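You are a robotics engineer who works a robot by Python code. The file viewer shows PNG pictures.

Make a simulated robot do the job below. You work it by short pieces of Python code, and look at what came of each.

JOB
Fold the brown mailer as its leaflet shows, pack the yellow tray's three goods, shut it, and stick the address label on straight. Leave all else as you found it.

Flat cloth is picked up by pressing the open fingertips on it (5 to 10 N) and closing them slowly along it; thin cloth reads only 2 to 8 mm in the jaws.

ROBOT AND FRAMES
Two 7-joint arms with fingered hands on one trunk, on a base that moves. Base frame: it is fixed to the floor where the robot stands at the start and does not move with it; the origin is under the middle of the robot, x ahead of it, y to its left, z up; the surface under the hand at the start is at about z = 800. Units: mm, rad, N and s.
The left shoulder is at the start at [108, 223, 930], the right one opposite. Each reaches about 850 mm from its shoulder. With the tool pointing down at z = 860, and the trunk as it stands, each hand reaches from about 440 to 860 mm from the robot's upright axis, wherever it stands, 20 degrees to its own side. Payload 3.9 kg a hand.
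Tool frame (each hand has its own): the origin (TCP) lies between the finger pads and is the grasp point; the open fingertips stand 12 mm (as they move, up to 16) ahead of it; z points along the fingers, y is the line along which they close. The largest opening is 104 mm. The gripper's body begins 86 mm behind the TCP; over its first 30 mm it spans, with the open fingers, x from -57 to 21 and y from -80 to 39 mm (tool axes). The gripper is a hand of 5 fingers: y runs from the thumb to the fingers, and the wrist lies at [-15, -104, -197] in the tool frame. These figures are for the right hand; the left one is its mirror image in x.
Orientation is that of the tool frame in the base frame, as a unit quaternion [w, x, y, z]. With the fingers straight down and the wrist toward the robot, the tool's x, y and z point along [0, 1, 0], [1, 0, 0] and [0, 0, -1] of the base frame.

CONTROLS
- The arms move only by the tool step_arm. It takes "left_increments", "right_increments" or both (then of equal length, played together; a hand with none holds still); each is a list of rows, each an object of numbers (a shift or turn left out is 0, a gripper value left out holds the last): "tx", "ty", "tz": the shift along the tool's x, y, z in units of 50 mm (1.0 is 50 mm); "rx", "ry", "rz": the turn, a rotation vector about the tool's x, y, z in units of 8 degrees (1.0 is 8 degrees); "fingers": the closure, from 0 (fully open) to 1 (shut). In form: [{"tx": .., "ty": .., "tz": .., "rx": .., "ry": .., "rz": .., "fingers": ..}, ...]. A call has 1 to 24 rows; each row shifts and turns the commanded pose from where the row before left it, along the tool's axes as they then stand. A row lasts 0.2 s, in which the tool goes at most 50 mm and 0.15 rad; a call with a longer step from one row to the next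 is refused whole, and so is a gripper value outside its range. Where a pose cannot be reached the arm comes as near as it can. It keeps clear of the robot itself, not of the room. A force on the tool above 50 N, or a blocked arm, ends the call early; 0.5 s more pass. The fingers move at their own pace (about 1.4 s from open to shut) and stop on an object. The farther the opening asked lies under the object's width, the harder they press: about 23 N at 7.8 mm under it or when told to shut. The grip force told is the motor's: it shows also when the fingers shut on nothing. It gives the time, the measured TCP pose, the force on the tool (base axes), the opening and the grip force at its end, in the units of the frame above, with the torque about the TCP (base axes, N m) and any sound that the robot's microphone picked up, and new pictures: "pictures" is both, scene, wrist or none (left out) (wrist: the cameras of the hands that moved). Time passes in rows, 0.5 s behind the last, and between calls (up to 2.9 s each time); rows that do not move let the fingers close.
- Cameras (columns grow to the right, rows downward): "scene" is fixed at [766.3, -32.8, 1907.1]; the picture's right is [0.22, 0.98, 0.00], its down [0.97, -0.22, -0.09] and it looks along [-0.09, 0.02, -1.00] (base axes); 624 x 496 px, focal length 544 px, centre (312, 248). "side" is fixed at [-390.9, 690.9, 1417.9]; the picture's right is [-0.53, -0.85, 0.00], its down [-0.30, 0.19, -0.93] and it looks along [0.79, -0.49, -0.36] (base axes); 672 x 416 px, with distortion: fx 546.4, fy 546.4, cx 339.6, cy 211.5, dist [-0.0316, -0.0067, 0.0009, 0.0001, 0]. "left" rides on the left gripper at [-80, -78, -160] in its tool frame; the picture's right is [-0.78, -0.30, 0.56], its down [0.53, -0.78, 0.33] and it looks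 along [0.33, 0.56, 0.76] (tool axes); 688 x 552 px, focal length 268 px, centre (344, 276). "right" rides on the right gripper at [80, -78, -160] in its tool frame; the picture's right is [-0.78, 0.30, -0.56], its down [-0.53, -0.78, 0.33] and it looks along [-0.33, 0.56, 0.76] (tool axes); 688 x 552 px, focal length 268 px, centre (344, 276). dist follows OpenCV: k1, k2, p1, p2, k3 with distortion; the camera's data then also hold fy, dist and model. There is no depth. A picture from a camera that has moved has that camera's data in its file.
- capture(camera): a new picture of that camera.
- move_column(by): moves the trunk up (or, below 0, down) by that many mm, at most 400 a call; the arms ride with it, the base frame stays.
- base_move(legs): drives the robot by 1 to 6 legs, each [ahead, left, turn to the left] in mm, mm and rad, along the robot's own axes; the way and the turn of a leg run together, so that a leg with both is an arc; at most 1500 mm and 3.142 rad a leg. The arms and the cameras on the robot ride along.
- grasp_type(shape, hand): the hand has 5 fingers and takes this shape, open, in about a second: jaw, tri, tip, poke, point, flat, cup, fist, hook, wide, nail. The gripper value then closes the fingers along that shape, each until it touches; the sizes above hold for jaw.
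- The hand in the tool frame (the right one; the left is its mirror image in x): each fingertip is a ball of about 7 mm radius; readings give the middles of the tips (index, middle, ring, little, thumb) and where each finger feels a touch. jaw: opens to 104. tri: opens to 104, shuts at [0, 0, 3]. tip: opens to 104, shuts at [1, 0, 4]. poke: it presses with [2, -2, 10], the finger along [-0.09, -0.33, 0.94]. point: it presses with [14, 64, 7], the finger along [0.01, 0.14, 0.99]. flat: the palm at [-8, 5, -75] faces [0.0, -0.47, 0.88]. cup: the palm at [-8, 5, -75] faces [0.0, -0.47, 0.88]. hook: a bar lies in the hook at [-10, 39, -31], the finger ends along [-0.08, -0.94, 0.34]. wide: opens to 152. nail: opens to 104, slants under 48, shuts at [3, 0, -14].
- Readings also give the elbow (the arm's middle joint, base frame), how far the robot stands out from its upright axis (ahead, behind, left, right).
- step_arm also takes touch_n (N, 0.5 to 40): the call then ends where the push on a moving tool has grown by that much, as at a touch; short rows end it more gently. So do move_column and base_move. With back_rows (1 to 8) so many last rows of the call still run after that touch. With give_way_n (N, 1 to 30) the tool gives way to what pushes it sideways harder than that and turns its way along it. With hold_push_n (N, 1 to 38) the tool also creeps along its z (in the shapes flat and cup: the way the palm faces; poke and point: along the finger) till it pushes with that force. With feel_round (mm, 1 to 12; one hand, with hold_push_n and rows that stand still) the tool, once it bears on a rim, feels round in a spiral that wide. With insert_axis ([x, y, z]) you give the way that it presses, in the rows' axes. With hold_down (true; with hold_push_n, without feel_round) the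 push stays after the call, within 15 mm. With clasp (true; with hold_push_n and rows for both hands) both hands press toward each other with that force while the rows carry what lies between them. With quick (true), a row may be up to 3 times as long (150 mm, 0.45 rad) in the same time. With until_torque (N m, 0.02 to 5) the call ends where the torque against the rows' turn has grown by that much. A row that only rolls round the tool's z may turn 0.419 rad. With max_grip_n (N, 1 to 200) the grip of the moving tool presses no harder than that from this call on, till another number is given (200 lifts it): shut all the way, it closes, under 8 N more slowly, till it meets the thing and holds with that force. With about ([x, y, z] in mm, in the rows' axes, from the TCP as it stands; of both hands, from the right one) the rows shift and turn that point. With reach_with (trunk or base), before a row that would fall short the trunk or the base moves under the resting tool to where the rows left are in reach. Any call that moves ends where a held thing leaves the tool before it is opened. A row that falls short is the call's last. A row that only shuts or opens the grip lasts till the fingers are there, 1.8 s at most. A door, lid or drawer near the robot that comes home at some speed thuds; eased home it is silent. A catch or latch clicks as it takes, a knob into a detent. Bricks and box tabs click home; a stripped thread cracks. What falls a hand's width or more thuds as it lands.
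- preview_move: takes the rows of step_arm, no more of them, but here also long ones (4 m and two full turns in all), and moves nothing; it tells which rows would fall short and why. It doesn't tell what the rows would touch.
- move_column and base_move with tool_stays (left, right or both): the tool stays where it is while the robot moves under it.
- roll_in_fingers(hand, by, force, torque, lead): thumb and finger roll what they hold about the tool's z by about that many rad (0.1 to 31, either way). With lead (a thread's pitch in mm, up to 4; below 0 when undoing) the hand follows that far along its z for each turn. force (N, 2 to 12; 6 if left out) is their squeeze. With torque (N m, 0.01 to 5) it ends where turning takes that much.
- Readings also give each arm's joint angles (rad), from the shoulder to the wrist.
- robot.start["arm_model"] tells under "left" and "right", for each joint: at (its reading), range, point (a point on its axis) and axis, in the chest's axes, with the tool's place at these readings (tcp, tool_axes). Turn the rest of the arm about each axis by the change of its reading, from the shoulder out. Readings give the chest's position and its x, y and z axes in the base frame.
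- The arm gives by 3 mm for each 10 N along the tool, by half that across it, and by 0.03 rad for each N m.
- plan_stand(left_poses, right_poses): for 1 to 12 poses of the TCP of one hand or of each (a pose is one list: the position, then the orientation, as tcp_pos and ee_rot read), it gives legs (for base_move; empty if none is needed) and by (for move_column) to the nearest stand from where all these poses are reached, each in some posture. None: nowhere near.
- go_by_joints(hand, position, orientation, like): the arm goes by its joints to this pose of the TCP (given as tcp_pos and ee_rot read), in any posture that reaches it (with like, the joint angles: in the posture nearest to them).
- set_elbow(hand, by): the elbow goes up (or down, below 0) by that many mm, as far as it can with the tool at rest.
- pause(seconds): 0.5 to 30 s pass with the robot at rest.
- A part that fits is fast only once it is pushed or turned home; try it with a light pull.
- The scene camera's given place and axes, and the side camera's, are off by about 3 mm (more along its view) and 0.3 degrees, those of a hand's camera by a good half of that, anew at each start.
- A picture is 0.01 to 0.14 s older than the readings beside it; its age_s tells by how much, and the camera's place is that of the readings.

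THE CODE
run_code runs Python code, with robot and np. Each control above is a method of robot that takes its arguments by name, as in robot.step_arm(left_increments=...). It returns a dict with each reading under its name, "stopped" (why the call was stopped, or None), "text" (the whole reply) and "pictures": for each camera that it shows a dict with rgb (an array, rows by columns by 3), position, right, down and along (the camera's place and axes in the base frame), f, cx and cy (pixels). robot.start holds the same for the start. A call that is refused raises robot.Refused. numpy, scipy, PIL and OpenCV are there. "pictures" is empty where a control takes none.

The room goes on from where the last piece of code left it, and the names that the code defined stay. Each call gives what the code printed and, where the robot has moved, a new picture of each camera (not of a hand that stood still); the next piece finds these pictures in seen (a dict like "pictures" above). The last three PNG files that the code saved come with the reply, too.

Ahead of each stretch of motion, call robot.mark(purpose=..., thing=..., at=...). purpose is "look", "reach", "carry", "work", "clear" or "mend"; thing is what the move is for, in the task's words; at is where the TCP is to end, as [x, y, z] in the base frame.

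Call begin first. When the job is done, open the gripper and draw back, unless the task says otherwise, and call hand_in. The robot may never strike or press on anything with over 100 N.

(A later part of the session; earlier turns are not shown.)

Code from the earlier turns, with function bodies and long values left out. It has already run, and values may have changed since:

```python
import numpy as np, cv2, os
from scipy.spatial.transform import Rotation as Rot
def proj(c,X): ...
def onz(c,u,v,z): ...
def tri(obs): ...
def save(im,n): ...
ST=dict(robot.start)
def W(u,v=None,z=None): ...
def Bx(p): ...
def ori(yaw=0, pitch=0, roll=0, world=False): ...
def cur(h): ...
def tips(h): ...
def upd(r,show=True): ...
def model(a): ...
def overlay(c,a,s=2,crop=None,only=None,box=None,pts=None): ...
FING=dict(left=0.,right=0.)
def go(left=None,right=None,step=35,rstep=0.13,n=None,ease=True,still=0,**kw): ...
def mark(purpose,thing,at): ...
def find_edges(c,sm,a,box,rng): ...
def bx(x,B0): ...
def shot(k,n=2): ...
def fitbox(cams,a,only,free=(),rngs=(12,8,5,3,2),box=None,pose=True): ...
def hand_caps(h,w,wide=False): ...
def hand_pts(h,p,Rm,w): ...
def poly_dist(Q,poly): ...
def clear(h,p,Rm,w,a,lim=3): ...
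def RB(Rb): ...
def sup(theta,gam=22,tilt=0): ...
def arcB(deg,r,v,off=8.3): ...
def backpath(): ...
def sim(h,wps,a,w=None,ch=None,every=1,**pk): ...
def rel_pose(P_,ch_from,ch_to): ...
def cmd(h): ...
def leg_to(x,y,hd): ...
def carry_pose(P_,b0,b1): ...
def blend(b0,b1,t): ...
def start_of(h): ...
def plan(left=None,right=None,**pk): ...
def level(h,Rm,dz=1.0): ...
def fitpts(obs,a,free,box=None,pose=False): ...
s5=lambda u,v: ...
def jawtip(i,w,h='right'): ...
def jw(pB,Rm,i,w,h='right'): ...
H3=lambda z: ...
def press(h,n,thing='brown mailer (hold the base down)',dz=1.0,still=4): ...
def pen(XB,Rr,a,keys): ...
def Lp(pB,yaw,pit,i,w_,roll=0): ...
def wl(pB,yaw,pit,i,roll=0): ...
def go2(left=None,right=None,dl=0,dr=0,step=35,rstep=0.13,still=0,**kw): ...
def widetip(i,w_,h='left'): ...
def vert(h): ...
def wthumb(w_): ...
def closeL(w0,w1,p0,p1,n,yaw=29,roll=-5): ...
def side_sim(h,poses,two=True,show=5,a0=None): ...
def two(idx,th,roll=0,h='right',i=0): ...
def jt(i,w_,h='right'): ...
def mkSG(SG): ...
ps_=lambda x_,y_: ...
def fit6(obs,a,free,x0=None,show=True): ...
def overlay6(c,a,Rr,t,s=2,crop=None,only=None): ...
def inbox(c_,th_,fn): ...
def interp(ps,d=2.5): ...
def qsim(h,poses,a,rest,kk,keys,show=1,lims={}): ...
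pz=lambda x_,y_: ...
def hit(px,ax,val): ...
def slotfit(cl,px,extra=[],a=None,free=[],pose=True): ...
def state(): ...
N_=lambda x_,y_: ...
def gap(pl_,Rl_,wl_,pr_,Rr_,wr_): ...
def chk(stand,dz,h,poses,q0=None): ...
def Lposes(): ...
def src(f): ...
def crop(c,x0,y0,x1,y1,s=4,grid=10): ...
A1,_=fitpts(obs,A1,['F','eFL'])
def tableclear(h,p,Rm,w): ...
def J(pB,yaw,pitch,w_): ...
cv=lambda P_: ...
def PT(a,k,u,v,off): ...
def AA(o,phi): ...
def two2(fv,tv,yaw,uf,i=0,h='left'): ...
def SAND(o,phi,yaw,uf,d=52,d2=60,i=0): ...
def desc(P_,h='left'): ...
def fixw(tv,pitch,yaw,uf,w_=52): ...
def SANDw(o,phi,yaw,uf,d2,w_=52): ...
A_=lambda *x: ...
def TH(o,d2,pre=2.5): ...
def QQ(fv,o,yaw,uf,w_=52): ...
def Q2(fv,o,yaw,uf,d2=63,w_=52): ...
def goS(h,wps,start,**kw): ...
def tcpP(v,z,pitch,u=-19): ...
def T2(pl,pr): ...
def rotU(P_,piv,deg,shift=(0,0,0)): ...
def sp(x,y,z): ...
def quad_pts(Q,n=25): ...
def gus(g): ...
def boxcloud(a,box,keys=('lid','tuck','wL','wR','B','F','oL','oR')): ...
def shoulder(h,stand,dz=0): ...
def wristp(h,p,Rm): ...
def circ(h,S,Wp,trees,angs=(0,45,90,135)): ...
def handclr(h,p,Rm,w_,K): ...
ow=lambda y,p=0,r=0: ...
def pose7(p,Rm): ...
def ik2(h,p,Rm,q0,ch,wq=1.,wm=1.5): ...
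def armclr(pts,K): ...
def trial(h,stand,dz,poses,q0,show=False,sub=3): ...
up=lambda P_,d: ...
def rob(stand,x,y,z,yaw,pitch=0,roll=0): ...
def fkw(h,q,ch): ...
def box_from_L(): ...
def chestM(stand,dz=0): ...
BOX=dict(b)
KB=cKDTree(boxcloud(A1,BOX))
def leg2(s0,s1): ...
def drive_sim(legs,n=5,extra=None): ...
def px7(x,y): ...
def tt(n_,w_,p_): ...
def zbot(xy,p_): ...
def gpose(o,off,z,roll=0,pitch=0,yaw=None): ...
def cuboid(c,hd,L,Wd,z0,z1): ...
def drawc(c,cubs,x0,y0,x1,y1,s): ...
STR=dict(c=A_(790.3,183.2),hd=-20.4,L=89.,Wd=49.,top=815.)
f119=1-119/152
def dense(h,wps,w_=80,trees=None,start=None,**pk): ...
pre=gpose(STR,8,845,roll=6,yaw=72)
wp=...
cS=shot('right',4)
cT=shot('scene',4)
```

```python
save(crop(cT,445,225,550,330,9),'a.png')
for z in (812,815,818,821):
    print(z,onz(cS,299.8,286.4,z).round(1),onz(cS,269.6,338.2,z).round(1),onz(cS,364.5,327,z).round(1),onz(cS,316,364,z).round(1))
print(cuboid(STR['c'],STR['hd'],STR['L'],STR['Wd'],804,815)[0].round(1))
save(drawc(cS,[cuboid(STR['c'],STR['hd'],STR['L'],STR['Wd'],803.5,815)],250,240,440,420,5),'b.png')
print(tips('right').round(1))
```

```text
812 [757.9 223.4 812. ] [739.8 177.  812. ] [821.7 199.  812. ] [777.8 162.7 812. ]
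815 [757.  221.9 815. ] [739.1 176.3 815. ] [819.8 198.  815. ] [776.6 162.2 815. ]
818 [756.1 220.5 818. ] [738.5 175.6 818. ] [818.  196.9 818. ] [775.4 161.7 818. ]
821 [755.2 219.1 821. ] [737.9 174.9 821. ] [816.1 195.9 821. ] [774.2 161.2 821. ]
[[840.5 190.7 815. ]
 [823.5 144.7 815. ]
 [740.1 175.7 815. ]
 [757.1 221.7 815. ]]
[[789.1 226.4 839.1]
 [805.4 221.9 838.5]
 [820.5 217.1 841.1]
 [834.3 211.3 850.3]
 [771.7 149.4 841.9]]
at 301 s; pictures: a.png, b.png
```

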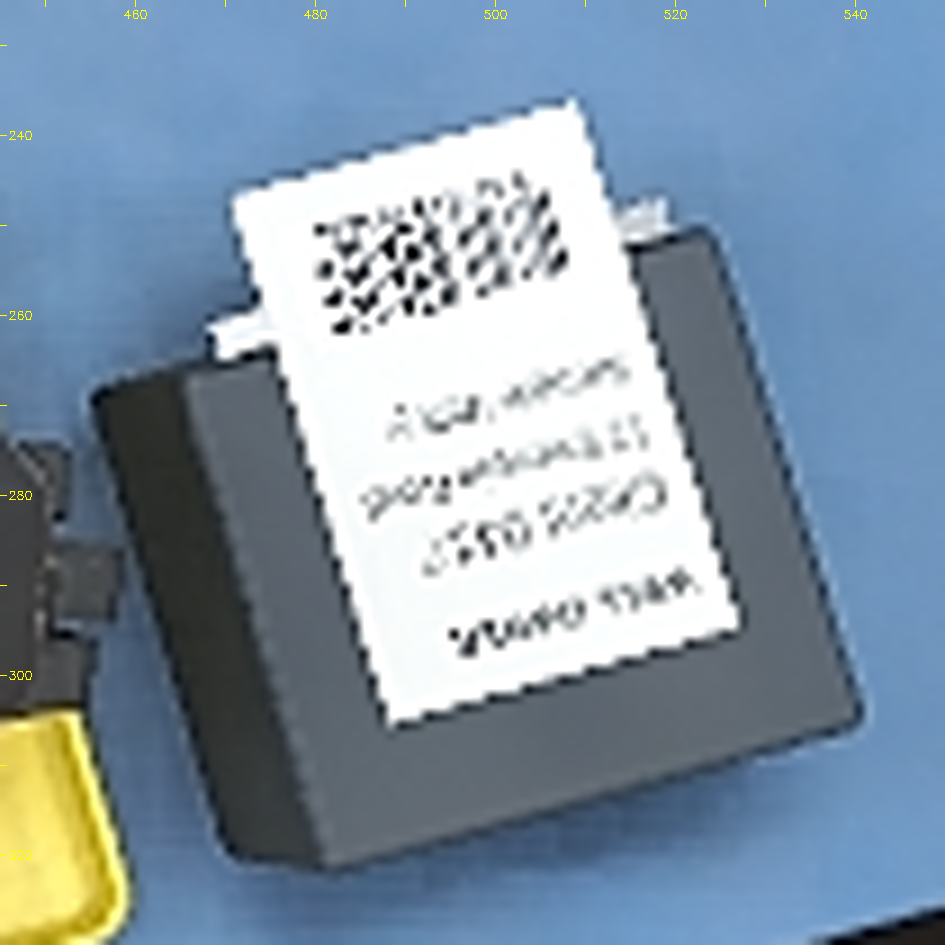

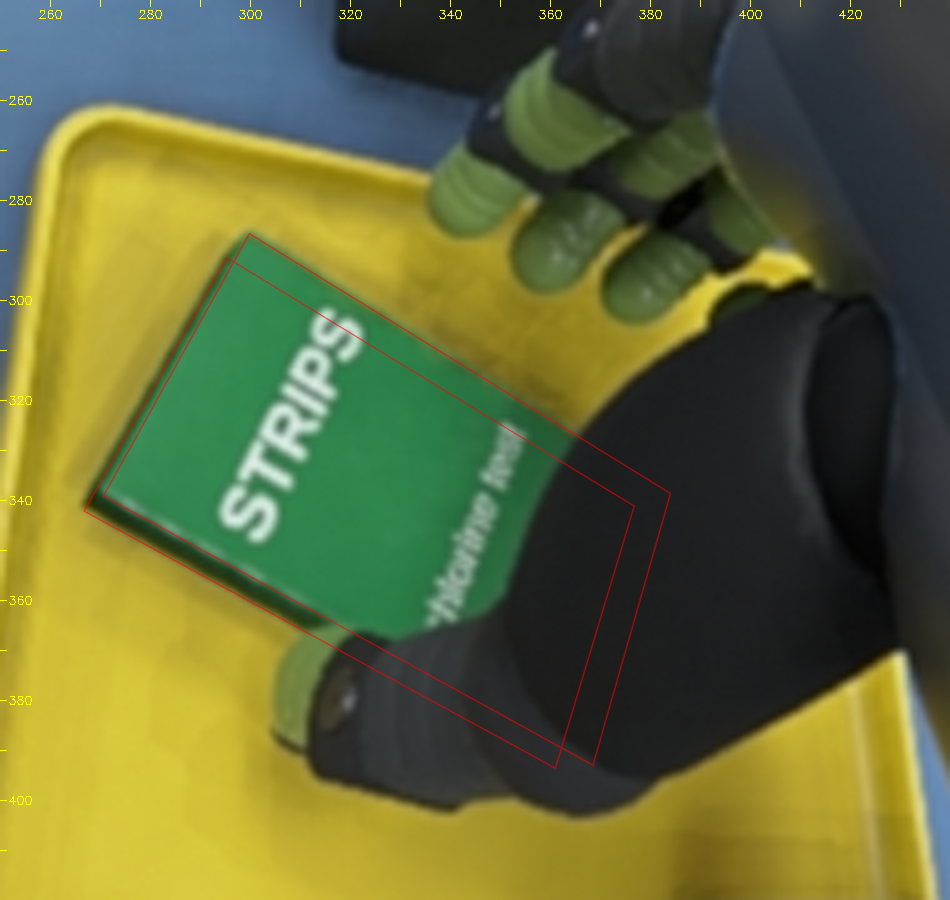

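```python
LS=[(470.5,246.5),(508.8,235.8),(527.5,295),(488.2,305.8)]; LH=[(313.8,173.5),(318,108),(419.8,158),(430.5,217.5)]
LAB=[]
for a,b in zip(LS,LH):
    X,e=tri([(cT,*a),(cS,*b)]); LAB.append(X); print(X.round(1),e)
LAB=np.array(LAB)
print([np.linalg.norm(LAB[i]-LAB[(i+1)%4]).round(1) for i in range(4)])
for z in (874,876,878): 
    Q=np.array([onz(cS,*b,z) for b in LH]); print(z,Q.round(1)[:,:2].tolist(),[np.linalg.norm(Q[i]-Q[(i+1)%4]).round(1) for i in range(4)])
for nm,a,b in (('bar near',(467.8,261.3),(342.6,196.7)),('bar far',(518.3,246.8),(342,113)),('disp top',(465,266),(353,209.5)),('disp far top',(524,250),(351,113))):
    print(nm,tri([(cT,*a),(cS,*b)]))
g=gpose(STR,0,814,roll=3,yaw=69.6); 
e=A_(np.cos(np.radians(-20.4)),np.sin(np.radians(-20.4)))
g=(np.r_[STR['c']-8*e,813.],ow(69.6,0,3)); print(g[0])
dense('right',[(g[0]+[0,0,10],g[1]),g],w_=66,step=15)
```

```text
[740.4 289.8 870.6] [array([0. , 0.1]), array([-0.2, -0.2])]
[736.7 365.7 872.4] [array([0. , 0.1]), array([-0.3, -0.3])]
[853.  371.9 873. ] [array([ 0.1, -0.1]), array([0.1, 0.1])]
[856.4 294.3 872.6] [array([ 0., -0.]), array([0., 0.])]
[np.float64(76.0), np.float64(116.4), np.float64(77.7), np.float64(116.1)]
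874 [[739.5, 285.8], [736.5, 362.9], [851.8, 370.3], [854.8, 292.7]] [np.float64(77.2), np.float64(115.5), np.float64(77.7), np.float64(115.5)]
876 [[738.9, 283.5], [736.0, 359.5], [849.5, 366.8], [852.5, 290.3]] [np.float64(76.1), np.float64(113.8), np.float64(76.6), np.float64(113.8)]
878 [[738.3, 281.2], [735.4, 356.1], [847.3, 363.3], [850.2, 288.0]] [np.float64(74.9), np.float64(112.1), np.float64(75.4), np.float64(112.1)]
bar near (array([766.02369506, 278.24363871, 870.38611533]), [array([ 0.1, -0.3]), array([0.4, 0.5])])
bar far (array([760.70746009, 378.60271224, 871.40424747]), [array([ 0. , -0.1]), array([0.1, 0.1])])
disp top (array([774.41265442, 270.02453417, 870.82425139]), [array([-0.1,  0.3]), array([-0.4, -0.6])])
disp far top (array([769.77166832, 387.59549208, 870.84429984]), [array([-0. ,  0.3]), array([-0.5, -0.6])])
[782.80174408 185.98857638 813.        ]
rows 4 err 0.0
  tree 0 hand ('cam', 48) [783. 187. 842.] arm 34 [783. 186. 818.]
  tree 1 hand ('wrist', 358) [783. 187. 842.] arm 170 [783. 186. 813.]
at 301 s; pictures: none, as the robot has not moved
```

```python
g=(np.r_[STR['c']-8*e+A_(-0.3,-0.8),812.],ow(69.6,0,2.5))
mark('reach','strips pack',g[0]+[0,0,3])
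r=go(right=[(g[0]+[0,0,14],g[1]),g],step=9,ease=False,touch_n=2.5)
print(ST['right_tcp_pos'],ST['right_contact_force']); print(tips('right').round(1))
```

```text
t 303.0 stopped: stopped in row 4 (right hand): the force on the tool changed by as much as was asked; the commanded pose now lies on the row's line, as far along as the tool got
  l tcpB [-503.4  515.   137.2] F [-0.1 -0.3  0.8] w 44.9 gf 0.1 idx [-475.6  502.   138.8] th [-531.6  522.5  129.1]
  r tcpB [-87.5 645.1  15.6] F [-0.3  0.3  0.9] w 67.0 gf 0.0 idx [-92.  684.6  10.4] th [-88.2 605.7  13.2]
   | right_touch: [-, [-15.4, 37.9, 12.3], -, -, -]
   | right joints allow a turn about the tool's z of: [1.571, -0.524]
   | stopped in row 4 (right hand): the force on the tool changed by as much as was asked; the commanded pose now lies on the row's line, as far along as the tool got
[780.5, 186.2, 816.0] [-0.2, 0.4, 0.9]
[[789.1 225.  810.8]
 [805.1 219.4 811.3]
 [819.7 213.9 815. ]
 [832.5 207.4 825.2]
 [766.8 149.2 813.6]]
at 303 s; pictures: scene, right, side
```

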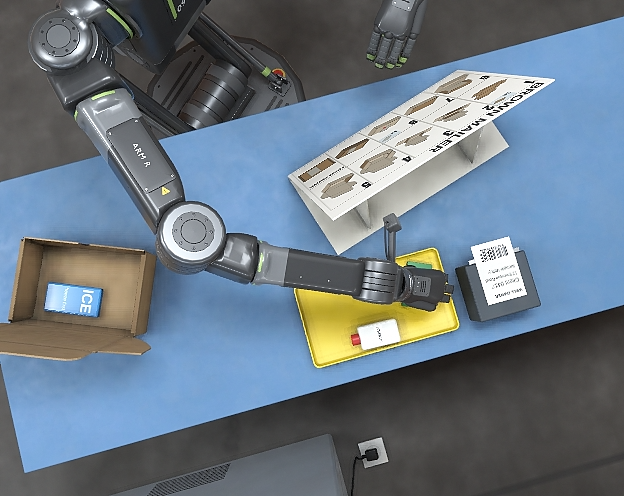

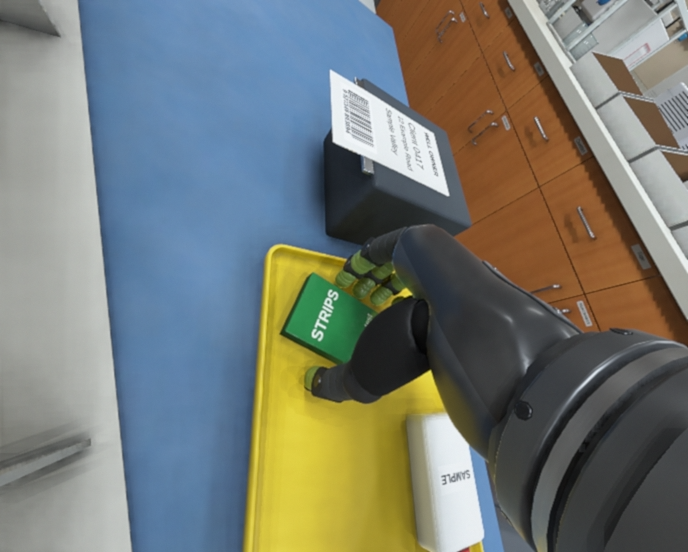

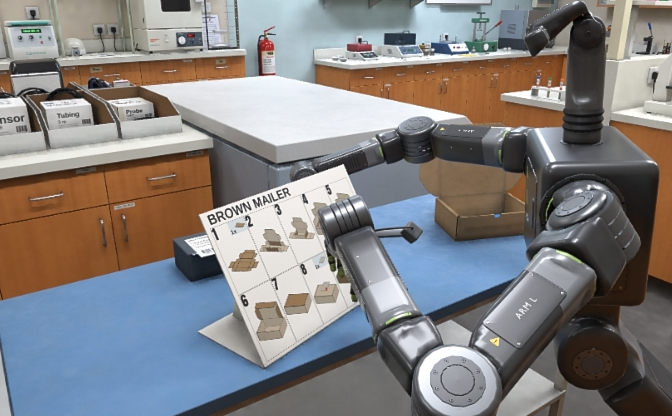

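```python
mark('reach','strips pack',cur('right')[0])
r=upd(robot.step_arm(right_increments=[{'rx':-0.25},{'fingers':1.0},{'tz':0.}],hold_push_n=3,max_grip_n=11)); FING['right']=1.0
print(ST['right_tcp_pos'],ST['right_contact_force']); print(tips('right').round(1))
```

```text
t 304.9 stopped: None
  l tcpB [-503.5  514.7  137.4] F [-1.   0.3  0.2] w 44.9 gf 0.1 idx [-475.7  501.6  139. ] th [-531.7  522.2  129.3]
  r tcpB [-86.9 643.8  15.8] F [ 0.6 -0.8  3.1] w 43.4 gf 10.5 idx [-92.1 671.6  12.9] th [-89.8 611.2  11.7]
   | left_mean force: [0.03, -0.06, 0.13]
   | right_mean force: [0.03, -0.59, 2.84]
   | right_touch: [[6.1, 21.9, 3.8], [-11.3, 21.3, 3.6], [-26.7, 21.1, -0.7], -, [1.0, -30.2, 4.9]]
   | right joints allow a turn about the tool's z of: [0.0, -0.524]
[780.6, 184.8, 816.2] [0.3, -0.9, 3.1]
[[784.8 212.8 813.3]
 [800.2 204.9 812.5]
 [815.  199.7 815.2]
 [834.7 209.3 829.3]
 [767.1 155.  812.1]]
at 305 s; pictures: scene, right, side
```

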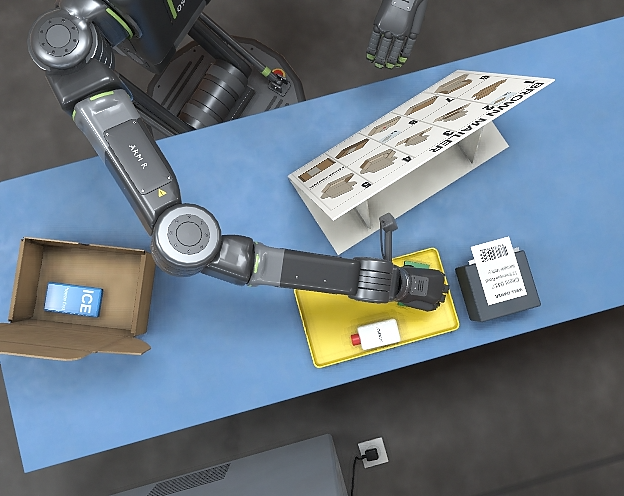

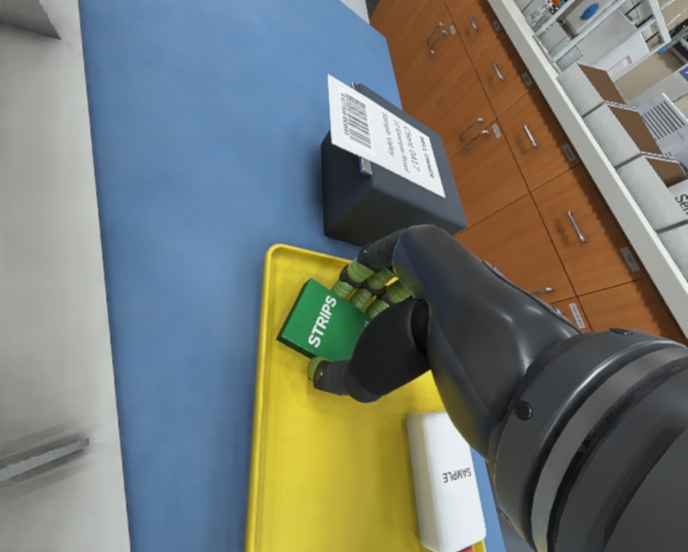

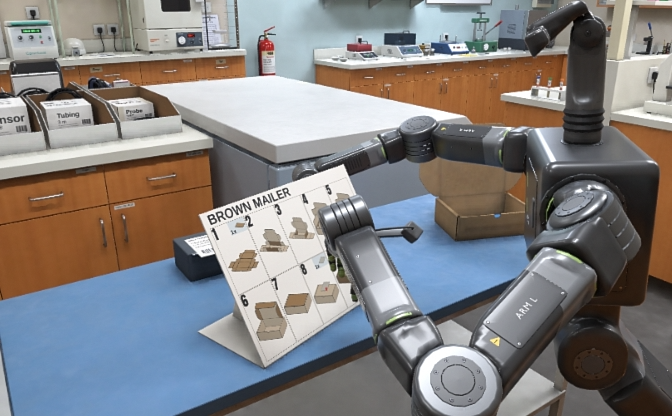

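```python
cT=shot('scene',4); cS=shot('right',3)
save(crop(cT,0,225,170,370,6),'a.png')
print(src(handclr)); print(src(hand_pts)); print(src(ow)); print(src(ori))
for z in (815,):
    print(onz(cS,310.5,279,z).round(1),onz(cS,279.5,334.5,z).round(1))
save(crop(cS,260,250,420,410,5),'b.png')
```

```text
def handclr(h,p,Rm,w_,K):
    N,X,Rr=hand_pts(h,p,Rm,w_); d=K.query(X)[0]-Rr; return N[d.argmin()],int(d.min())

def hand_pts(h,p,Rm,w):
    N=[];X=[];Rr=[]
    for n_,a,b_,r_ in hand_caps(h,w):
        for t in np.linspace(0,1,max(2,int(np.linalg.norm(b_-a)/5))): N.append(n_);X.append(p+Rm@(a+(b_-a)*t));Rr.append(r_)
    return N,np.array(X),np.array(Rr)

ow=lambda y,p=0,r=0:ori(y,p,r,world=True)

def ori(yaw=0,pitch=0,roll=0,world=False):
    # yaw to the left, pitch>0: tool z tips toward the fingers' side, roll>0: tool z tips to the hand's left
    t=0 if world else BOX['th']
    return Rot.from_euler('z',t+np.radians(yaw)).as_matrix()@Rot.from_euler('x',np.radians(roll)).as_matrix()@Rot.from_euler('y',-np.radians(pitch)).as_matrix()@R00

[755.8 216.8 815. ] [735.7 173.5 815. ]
at 305 s; pictures: a.png, b.png
```

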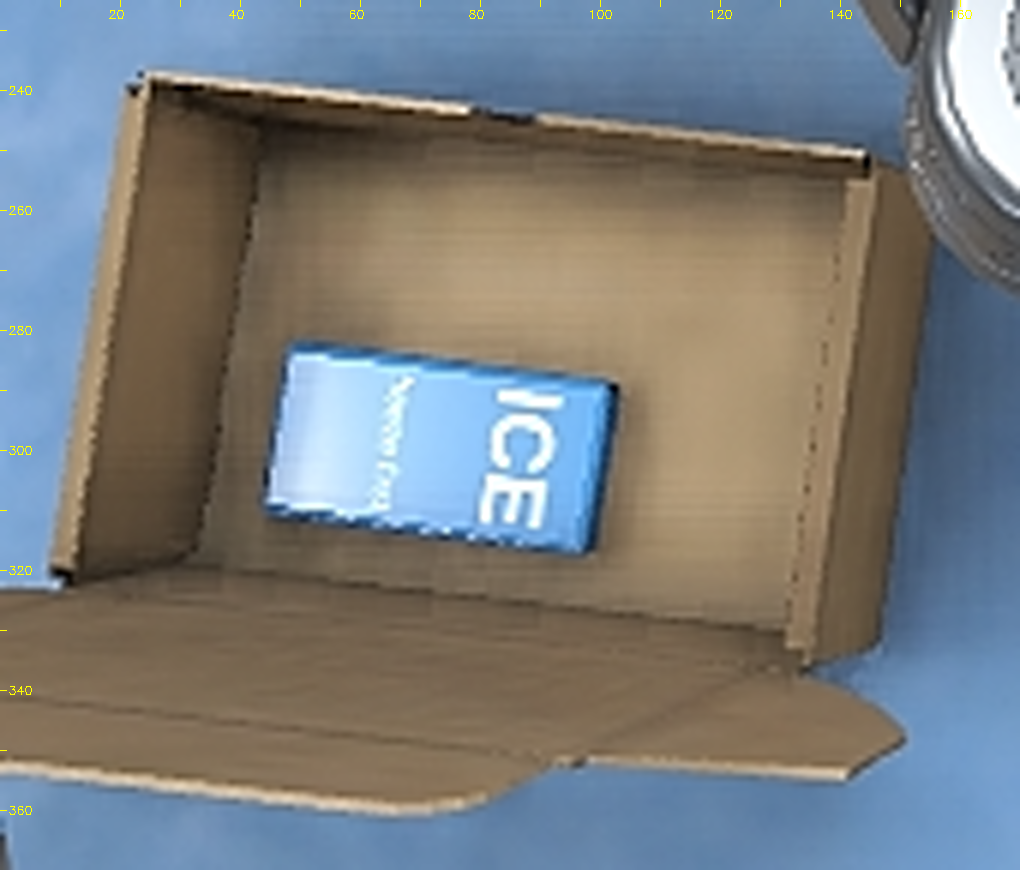

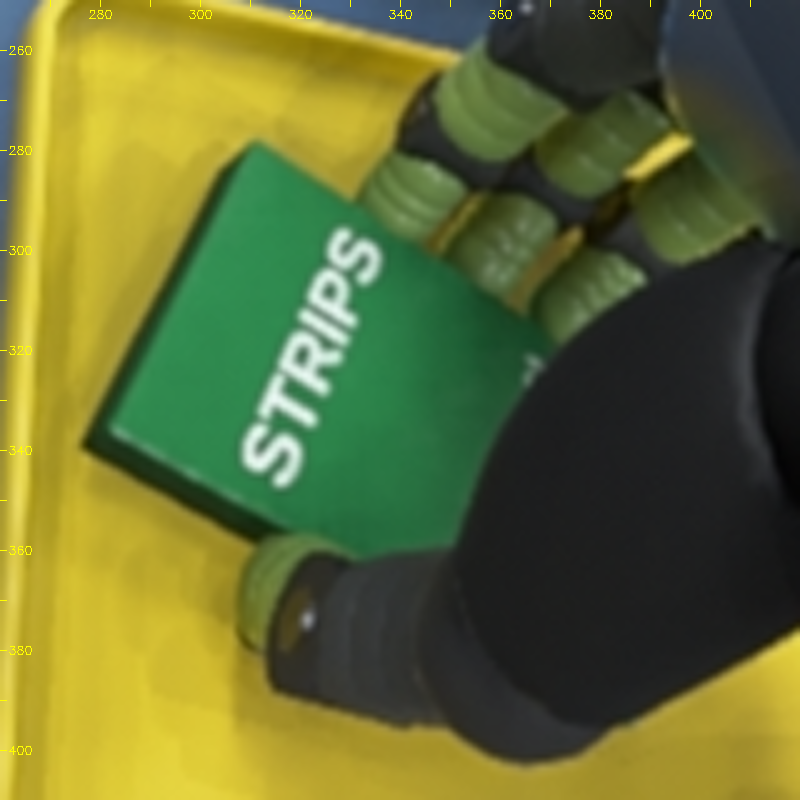

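```python
for uv in ((47.5,281.5),(103.5,288.5),(99.5,317.3),(43.5,311)): print(Bx(onz(cT,*uv,813)).round(1))
p,Rm=cur('right')
for uv in ((310.8,277.5),(281,335)): print(Rm.T@(onz(cS,*uv,815)-p))
Rg=Rm.copy()
# keep the pack level: same tilt, yaw turned to the box
yaw_now=np.degrees(np.arctan2(Rg[1,1],Rg[0,1])); print('yaw',yaw_now)
def yawto(R_,yw):
    y0=np.degrees(np.arctan2(R_[1,1],R_[0,1])); return Rot.from_euler('z',np.radians(yw-y0)).as_matrix()@R_
th=np.degrees(BOX['th']); print(th)
Rp=yawto(Rg,th+90+2)
for v in (50,54,58,62):
    print(v,[handclr('right',W(-16,v,z),Rp,w_,KB) for z,w_ in ((16,44),(16,56),(50,56),(80,56))])
wpS=[(p+[1,-1,14],Rg),(A_(790,165,852),ow(73,1,5)),(A_(803,90,868),ow(80,0,8)),(A_(790,-70,897),ow(84,0,5)),(W(-10,190,118),yawto(Rg,76)),(W(-16,66,112),Rp),(W(-16,56,60),Rp),(W(-16,56,26),Rp)]
dense('right',wpS,w_=44,step=40)
```

```text
[ -1.9 -85.6  12.6]
[-0.7 26.8 12.6]
[56.5 27.2 12.6]
[ 56.6 -84.4  12.6]
[34.76132607 22.28307178  3.41436966]
[ 36.8472064  -26.43259929   1.78572574]
yaw 69.09258771078412
-19.166726911238072
50 [('midP', 17), ('midP', 14), ('midP', 17), ('ring', 24)]
54 [('midP', 13), ('midP', 10), ('mid', 14), ('ring', 20)]
58 [('midP', 9), ('midP', 6), ('mid', 10), ('mid', 16)]
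62 [('midP', 5), ('midP', 2), ('mid', 6), ('mid', 12)]
rows 19 err 0.0
  tree 0 hand ('cam', 40) [788. 167. 846.] arm 36 [782. 184. 826.]
  tree 1 hand ('midP', 10) [ 655. -393.  836.] arm 31 [ 717. -244.  917.]
at 305 s; pictures: none, as the robot has not moved
```

```python
Rp=yawto(Rg,th+92.4)
wpS=[(p+[1,-1,14],Rg),(A_(790,165,852),ow(73,1,5)),(A_(803,90,868),ow(80,0,8)),(A_(790,-70,897),ow(84,0,5)),(W(-10,190,118),yawto(Rg,76)),(W(-16,68,112),Rp),(W(-16,58,62),Rp),(W(-16,58,28),Rp)]
mark('carry','strips pack',W(-16,58,15))
r=go(right=wpS,step=36)
state()
```

```text
t 310.2 stopped: None
  l tcpB [-502.8  512.6  139.3] F [1.  0.2 0.4] w 44.9 gf 0.1 idx [-474.9  499.6  140.8] th [-531.   520.1  131.3]
  r tcpB [-15.4  59.9  22.2] F [ 0.  -0.3  0.1] w 41.9 gf 10.7 idx [-21.5  85.4  19.7] th [-14.9  26.4  18. ]
   | right_touch: [[5.9, 20.7, 4.4], [-10.9, 20.8, 4.7], [-26.4, 21.5, -0.2], -, [-0.5, -28.9, 3.3]]
   | right joints allow a turn about the tool's z of: [3.142, -2.618]
left tcp [-502.8  512.6  139.3] yaw -15.1 pitch 9.7 roll 0.2 [array([-475.,  500.,  141.]), array([-470.,  515.,  141.]), array([-467.,  532.,  144.]), array([-463.,  546.,  157.]), array([-531.,  520.,  131.])]
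right tcp [-15.4  59.9  22.2] yaw 92.3 pitch 2.4 roll 2.4 [array([-21.,  85.,  20.]), array([-5., 86., 19.]), array([11., 87., 22.]), array([ 25., 104.,  36.]), array([-15.,  26.,  18.])]
at 310 s; pictures: scene, right, side
```

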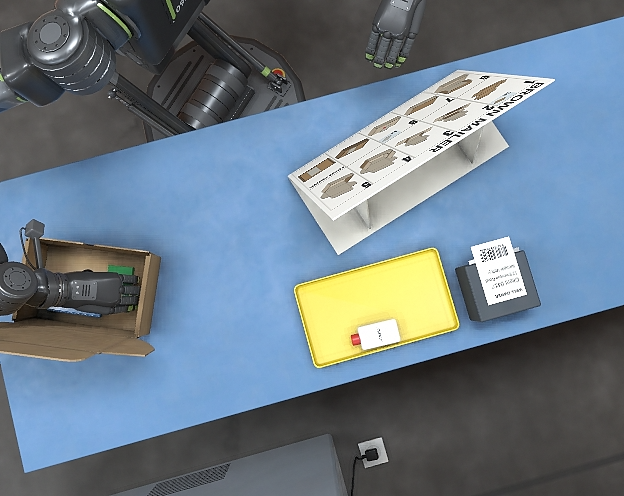

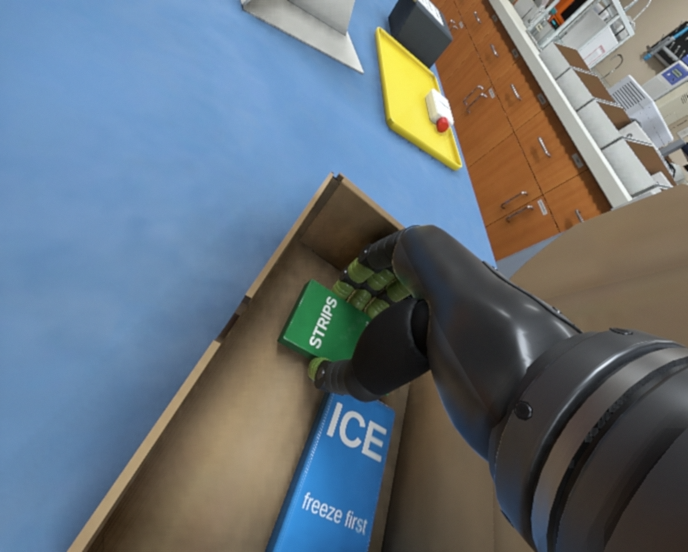

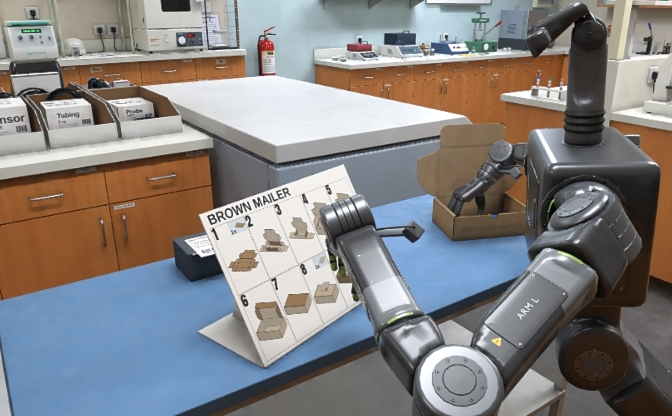

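```python
cT2=shot('scene',4); cS=shot('right',3)
save(np.hstack([crop(cT,90,230,180,370,5),crop(cT2,90,230,180,370,5)]),'a.png')
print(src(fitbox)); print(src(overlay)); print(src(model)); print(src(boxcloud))
print(BOX); print(A1)
save(crop(cS,200,160,440,460,3),'b.png')
```

```text
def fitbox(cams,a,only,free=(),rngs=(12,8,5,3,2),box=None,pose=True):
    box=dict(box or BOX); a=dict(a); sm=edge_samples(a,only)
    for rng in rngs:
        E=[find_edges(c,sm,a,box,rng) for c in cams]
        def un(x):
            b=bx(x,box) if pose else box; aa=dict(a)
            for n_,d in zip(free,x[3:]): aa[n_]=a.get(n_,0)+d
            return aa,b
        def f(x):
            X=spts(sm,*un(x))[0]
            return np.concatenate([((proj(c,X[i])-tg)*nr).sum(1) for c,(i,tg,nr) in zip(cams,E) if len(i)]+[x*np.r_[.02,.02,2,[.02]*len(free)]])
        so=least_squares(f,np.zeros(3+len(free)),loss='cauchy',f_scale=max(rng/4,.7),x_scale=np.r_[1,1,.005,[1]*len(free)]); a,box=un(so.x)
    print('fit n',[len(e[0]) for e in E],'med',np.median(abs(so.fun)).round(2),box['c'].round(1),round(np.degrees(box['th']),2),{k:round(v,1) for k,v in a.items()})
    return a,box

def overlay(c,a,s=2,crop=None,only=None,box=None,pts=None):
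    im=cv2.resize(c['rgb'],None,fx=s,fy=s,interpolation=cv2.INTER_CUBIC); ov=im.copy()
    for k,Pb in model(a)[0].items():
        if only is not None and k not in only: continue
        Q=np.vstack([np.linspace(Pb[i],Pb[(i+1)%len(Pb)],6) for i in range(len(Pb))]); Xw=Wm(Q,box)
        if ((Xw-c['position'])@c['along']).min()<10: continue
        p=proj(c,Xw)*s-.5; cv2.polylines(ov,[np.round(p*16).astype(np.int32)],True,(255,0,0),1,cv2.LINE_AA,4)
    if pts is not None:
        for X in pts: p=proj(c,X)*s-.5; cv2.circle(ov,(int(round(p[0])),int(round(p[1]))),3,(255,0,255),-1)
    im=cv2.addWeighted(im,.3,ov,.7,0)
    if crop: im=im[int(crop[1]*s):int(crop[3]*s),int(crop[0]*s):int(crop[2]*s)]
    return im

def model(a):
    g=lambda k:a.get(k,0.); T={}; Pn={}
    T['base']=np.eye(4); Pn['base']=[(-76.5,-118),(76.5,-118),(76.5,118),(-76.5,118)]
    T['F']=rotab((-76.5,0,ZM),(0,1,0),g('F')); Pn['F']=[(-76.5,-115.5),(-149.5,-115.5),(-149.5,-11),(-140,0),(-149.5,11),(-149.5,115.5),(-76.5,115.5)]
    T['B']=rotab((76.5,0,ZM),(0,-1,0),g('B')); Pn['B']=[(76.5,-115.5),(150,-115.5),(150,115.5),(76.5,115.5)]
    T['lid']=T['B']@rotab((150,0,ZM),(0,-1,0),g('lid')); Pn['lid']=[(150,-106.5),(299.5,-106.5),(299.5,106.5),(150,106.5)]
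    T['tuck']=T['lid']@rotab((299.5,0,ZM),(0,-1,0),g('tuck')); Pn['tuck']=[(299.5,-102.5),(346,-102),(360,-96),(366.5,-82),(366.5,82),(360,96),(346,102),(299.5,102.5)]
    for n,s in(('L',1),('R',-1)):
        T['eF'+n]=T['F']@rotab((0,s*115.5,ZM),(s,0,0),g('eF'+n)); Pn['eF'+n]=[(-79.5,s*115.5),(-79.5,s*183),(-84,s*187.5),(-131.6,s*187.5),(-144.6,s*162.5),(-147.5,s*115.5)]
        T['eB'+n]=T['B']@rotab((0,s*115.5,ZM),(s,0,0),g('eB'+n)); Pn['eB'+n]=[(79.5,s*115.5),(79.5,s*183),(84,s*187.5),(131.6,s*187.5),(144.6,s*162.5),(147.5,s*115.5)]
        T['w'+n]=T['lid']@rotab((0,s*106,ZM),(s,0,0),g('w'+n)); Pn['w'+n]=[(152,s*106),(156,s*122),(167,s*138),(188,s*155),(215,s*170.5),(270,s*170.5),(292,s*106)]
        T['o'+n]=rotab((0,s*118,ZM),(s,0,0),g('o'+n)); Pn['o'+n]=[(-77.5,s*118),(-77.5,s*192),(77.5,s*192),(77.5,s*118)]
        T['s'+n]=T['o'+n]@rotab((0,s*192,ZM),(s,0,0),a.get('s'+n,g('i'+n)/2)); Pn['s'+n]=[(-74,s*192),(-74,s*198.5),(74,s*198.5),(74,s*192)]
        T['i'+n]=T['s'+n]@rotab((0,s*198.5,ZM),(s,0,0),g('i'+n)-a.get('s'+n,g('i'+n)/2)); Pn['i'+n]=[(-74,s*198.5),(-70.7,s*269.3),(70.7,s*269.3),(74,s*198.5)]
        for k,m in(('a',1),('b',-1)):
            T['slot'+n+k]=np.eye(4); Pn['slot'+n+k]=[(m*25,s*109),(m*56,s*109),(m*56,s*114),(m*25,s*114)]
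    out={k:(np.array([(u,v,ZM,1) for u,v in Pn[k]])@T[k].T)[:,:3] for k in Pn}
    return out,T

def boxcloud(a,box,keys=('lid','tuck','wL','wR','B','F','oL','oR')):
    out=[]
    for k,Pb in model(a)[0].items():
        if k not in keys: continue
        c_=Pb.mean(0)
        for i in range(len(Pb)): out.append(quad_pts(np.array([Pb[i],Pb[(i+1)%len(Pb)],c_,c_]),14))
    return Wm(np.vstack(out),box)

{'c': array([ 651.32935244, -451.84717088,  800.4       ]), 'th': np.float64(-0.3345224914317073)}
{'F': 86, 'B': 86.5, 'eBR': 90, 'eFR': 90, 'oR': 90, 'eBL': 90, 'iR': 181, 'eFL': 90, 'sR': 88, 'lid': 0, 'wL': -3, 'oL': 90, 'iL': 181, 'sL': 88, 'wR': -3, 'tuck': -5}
at 310 s; pictures: a.png, b.png
```

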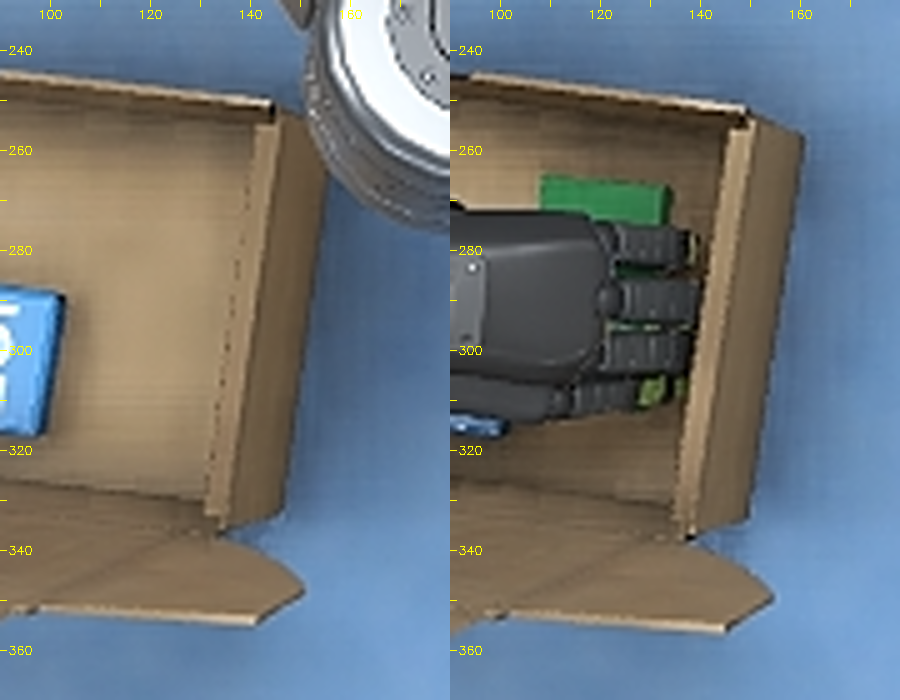

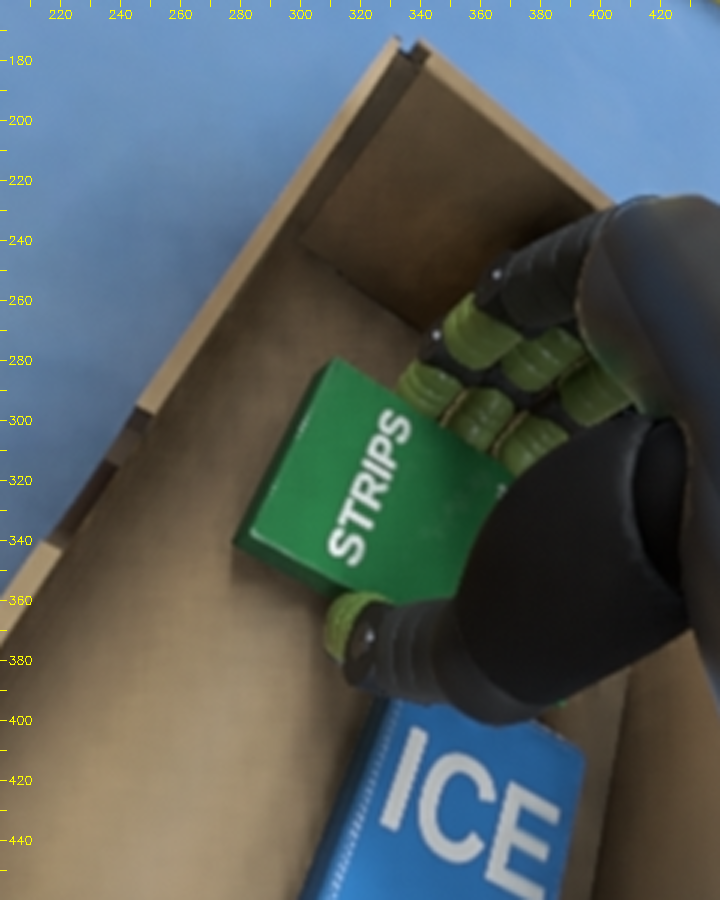

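```python
BOX0=dict(BOX)
b0=dict(BOX); b0['c']=W(0.5,8.5,0)
a_,b_=fitbox([cT2,cS],A1,only=('F','oL','sL','oR','sR','lid','wL'),free=(),rngs=(4,3,2),box=b0)
print(Bx(b_['c']))
for z in (813,816,819):
    print(z,[Bx(onz(cS,*uv,z)).round(1)[:2] for uv in ((395,410.5),(331,396),(300,458),(383,455))])
p,Rm=cur('right')
for pt in ((35.8,22.3,2.6),(36.8,-26.4,2.6),(-52.2,-30,2.6),(-53.2,18.6,2.6)): print(Bx(p+Rm@A_(*pt)).round(1))
save(overlay(cS,A1,s=2,box=b_,only=('F','oL','sL','iL','base','B')),'a.png')
save(overlay(cT2,A1,s=5,crop=(0,220,180,370),box=b_),'b.png')
```

```text
fit n [109, 2] med 0.22 [ 654.  -443.   800.4] -19.91 {'F': 86, 'B': 86.5, 'eBR': 90, 'eFR': 90, 'oR': 90, 'eBL': 90, 'iR': 181, 'eFL': 90, 'sR': 88, 'lid': 0, 'wL': -3, 'oL': 90, 'iL': 181, 'sL': 88, 'wR': -3, 'tuck': -5}
[-0.41828341  9.20041775  0.        ]
813 [array([54.2, 28. ]), array([-0.5, 15.7]), array([ -7. , -22.2]), array([51. , -2.3])]
816 [array([51.7, 27. ]), array([-2.1, 14.8]), array([ -8.4, -22.4]), array([48.5, -2.8])]
819 [array([49.2, 25.9]), array([-3.6, 14. ]), array([ -9.8, -22.5]), array([46. , -3.2])]
[-52.1  80.8  22.1]
[-51.1  32.1  20.1]
[37.8 32.3 16.1]
[36.9 80.8 18.1]
at 310 s; pictures: a.png, b.png
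```

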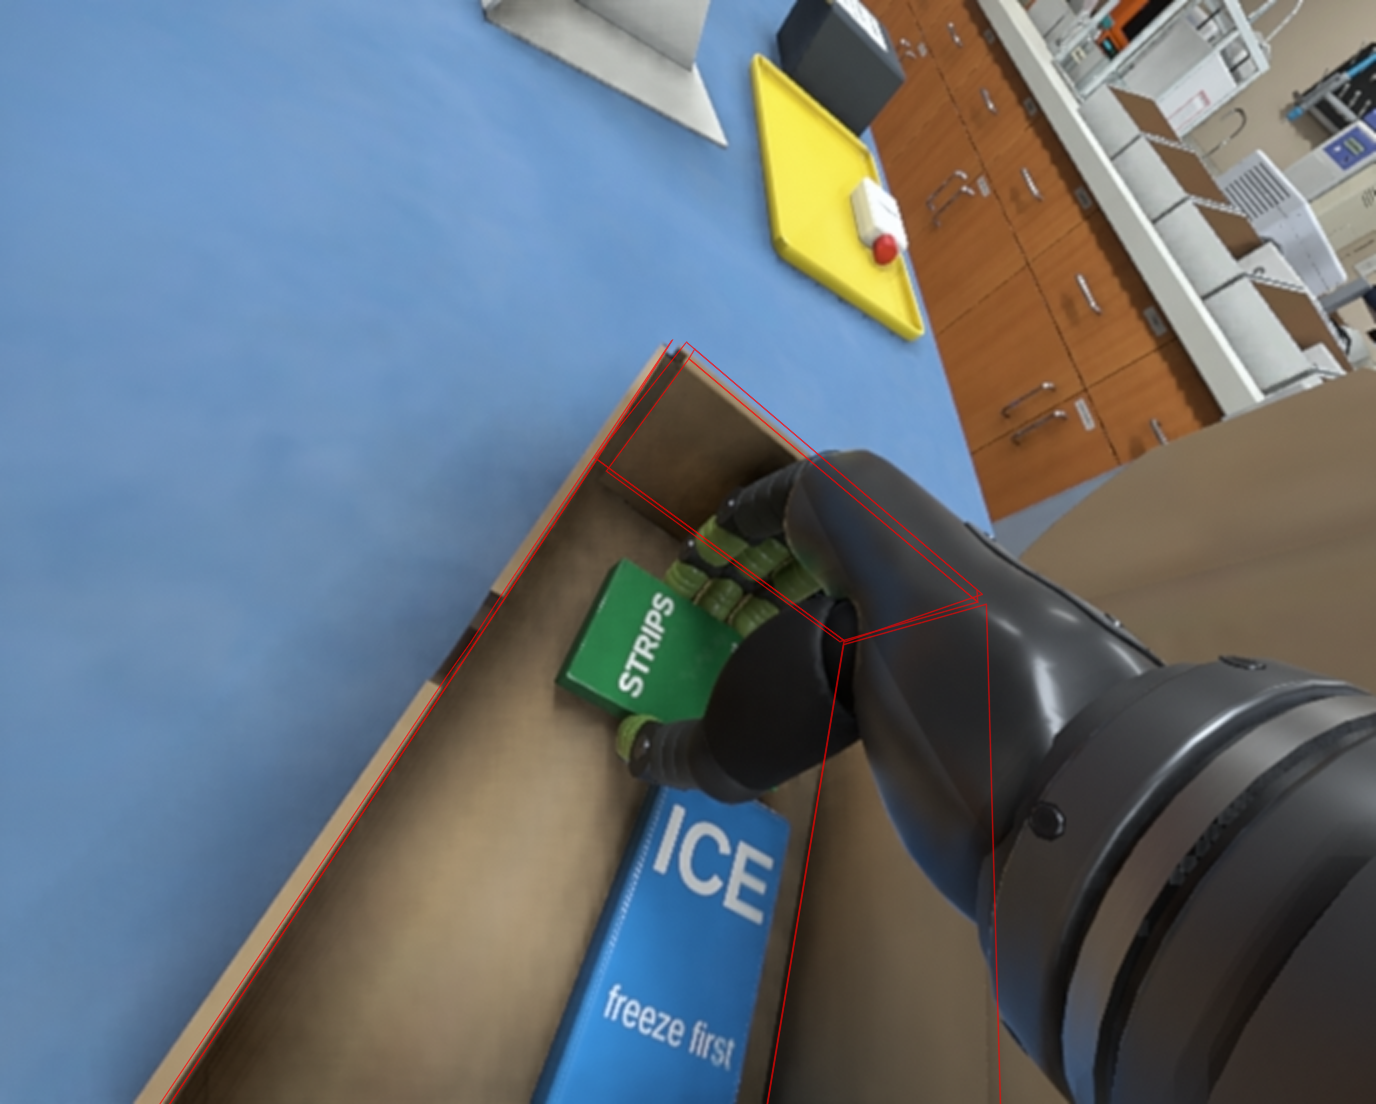

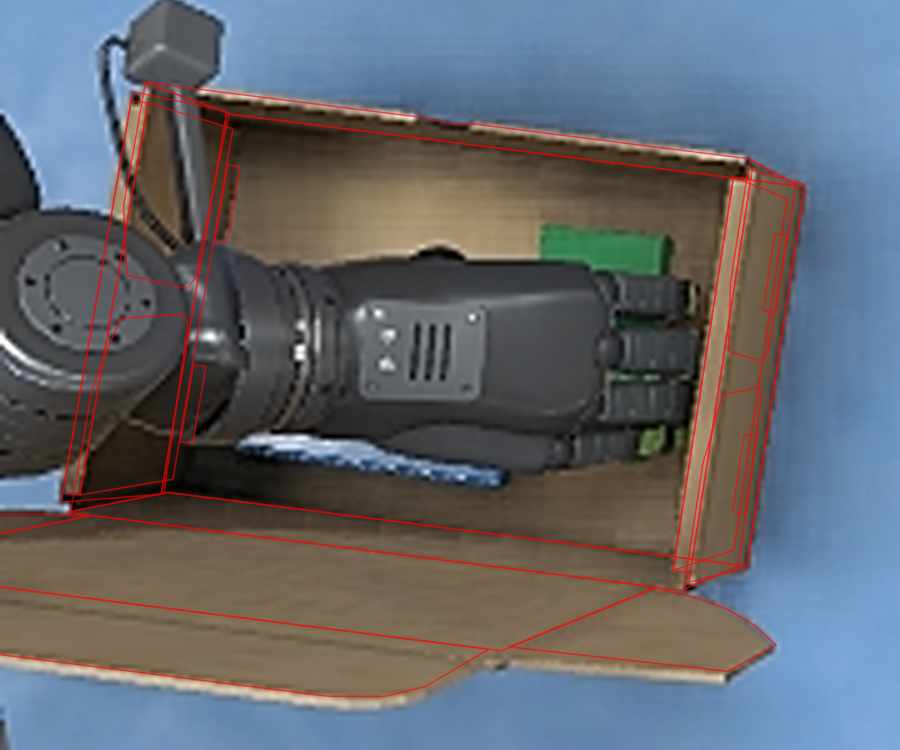

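```python
save(crop(cT2,35,290,115,330,12),'a.png')
save(crop(cS,240,370,440,552,5),'b.png')
for uv in ((47.5,309),(101.5,317)): print(Bx(onz(cT2,*uv,813)).round(1))
print(cS['position'],Bx(cS['position']))
```

```text
[ 51.8 -77.2  12.6]
[55.5 31.1 12.6]
[ 558.72430879 -451.26297564  981.77218178] [-87.66348796 -29.85210665 181.37218178]
at 310 s; pictures: a.png, b.png
```

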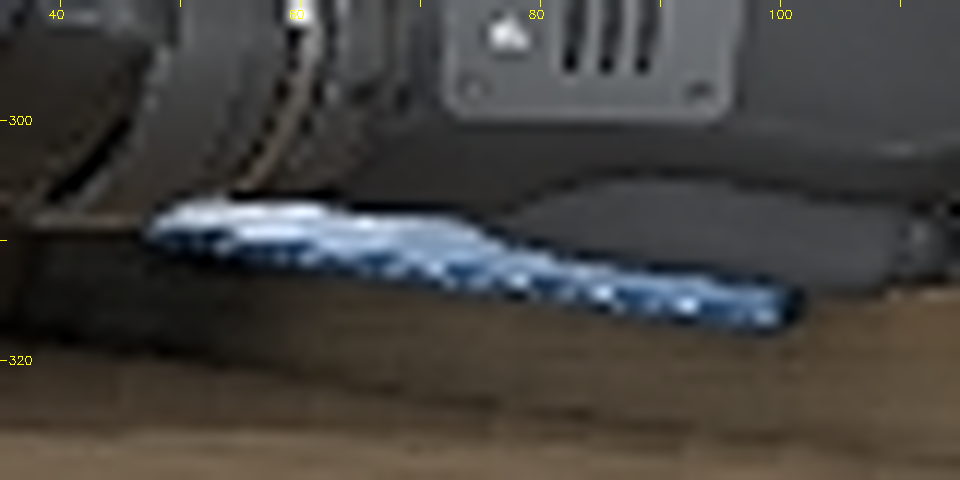

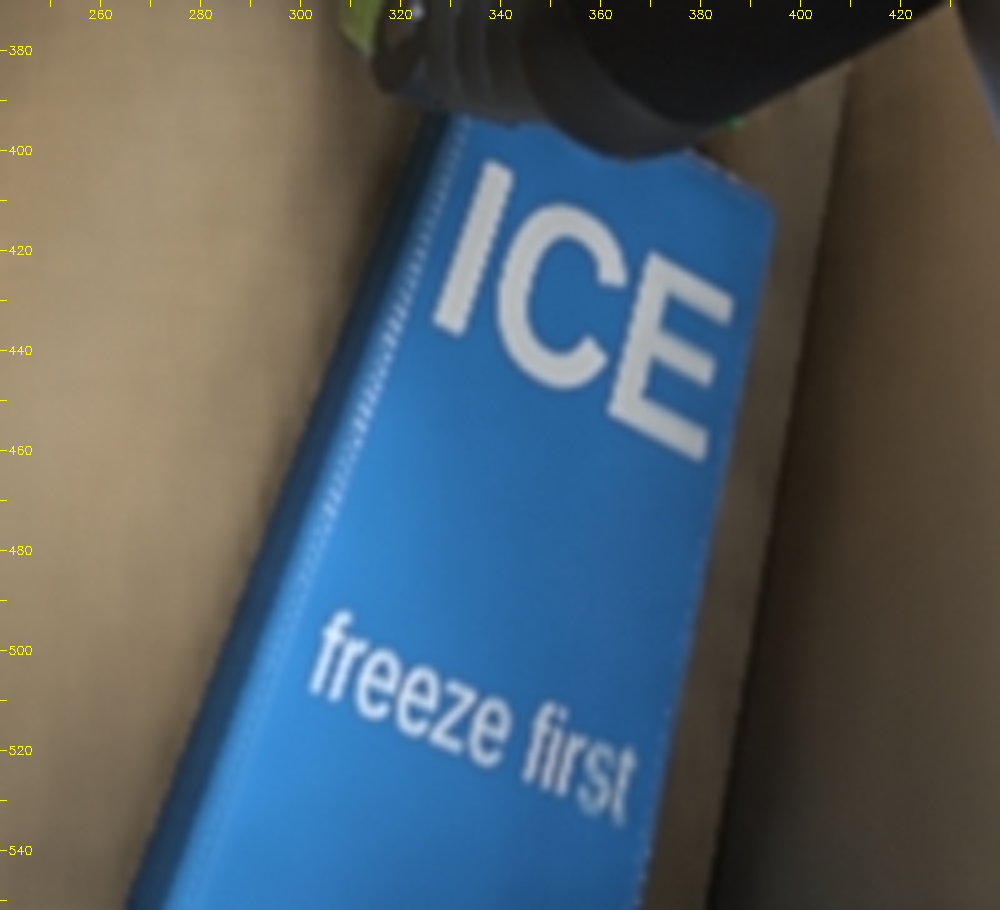

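```python
p,Rm=cur('right')
mark('carry','strips pack',p-[0,0,7])
r=go(right=[(p-[0,0,10],Rm)],step=4,ease=False,touch_n=2.0)
print(ST['right_tcp_pos'],ST['right_contact_force'])
```

```text
t 311.6 stopped: stopped in row 3 (right hand): the force on the tool changed by as much as was asked; the commanded pose now lies on the row's line, as far along as the tool got
  l tcpB [-502.8  512.6  139.2] F [-0.1  0.2 -0.2] w 44.9 gf 0.1 idx [-474.9  499.6  140.7] th [-531.   520.1  131.2]
  r tcpB [-15.3  59.3  16.3] F [-0.3 -0.9  0.2] w 41.9 gf 11.2 idx [-21.4  84.8  13.8] th [-14.9  25.7  12.1]
   | right_touch: [[5.6, 22.5, 4.4], [-10.2, 20.7, 4.0], [-27.0, 20.8, -0.2], -, [-0.2, -28.9, 4.8]]
   | right joints allow a turn about the tool's z of: [3.142, -2.618]
   | stopped in row 3 (right hand): the force on the tool changed by as much as was asked; the commanded pose now lies on the row's line, as far along as the tool got
[656.3, -390.8, 816.7] [-0.6, -0.7, 0.2]
at 312 s; pictures: scene, right, side
```

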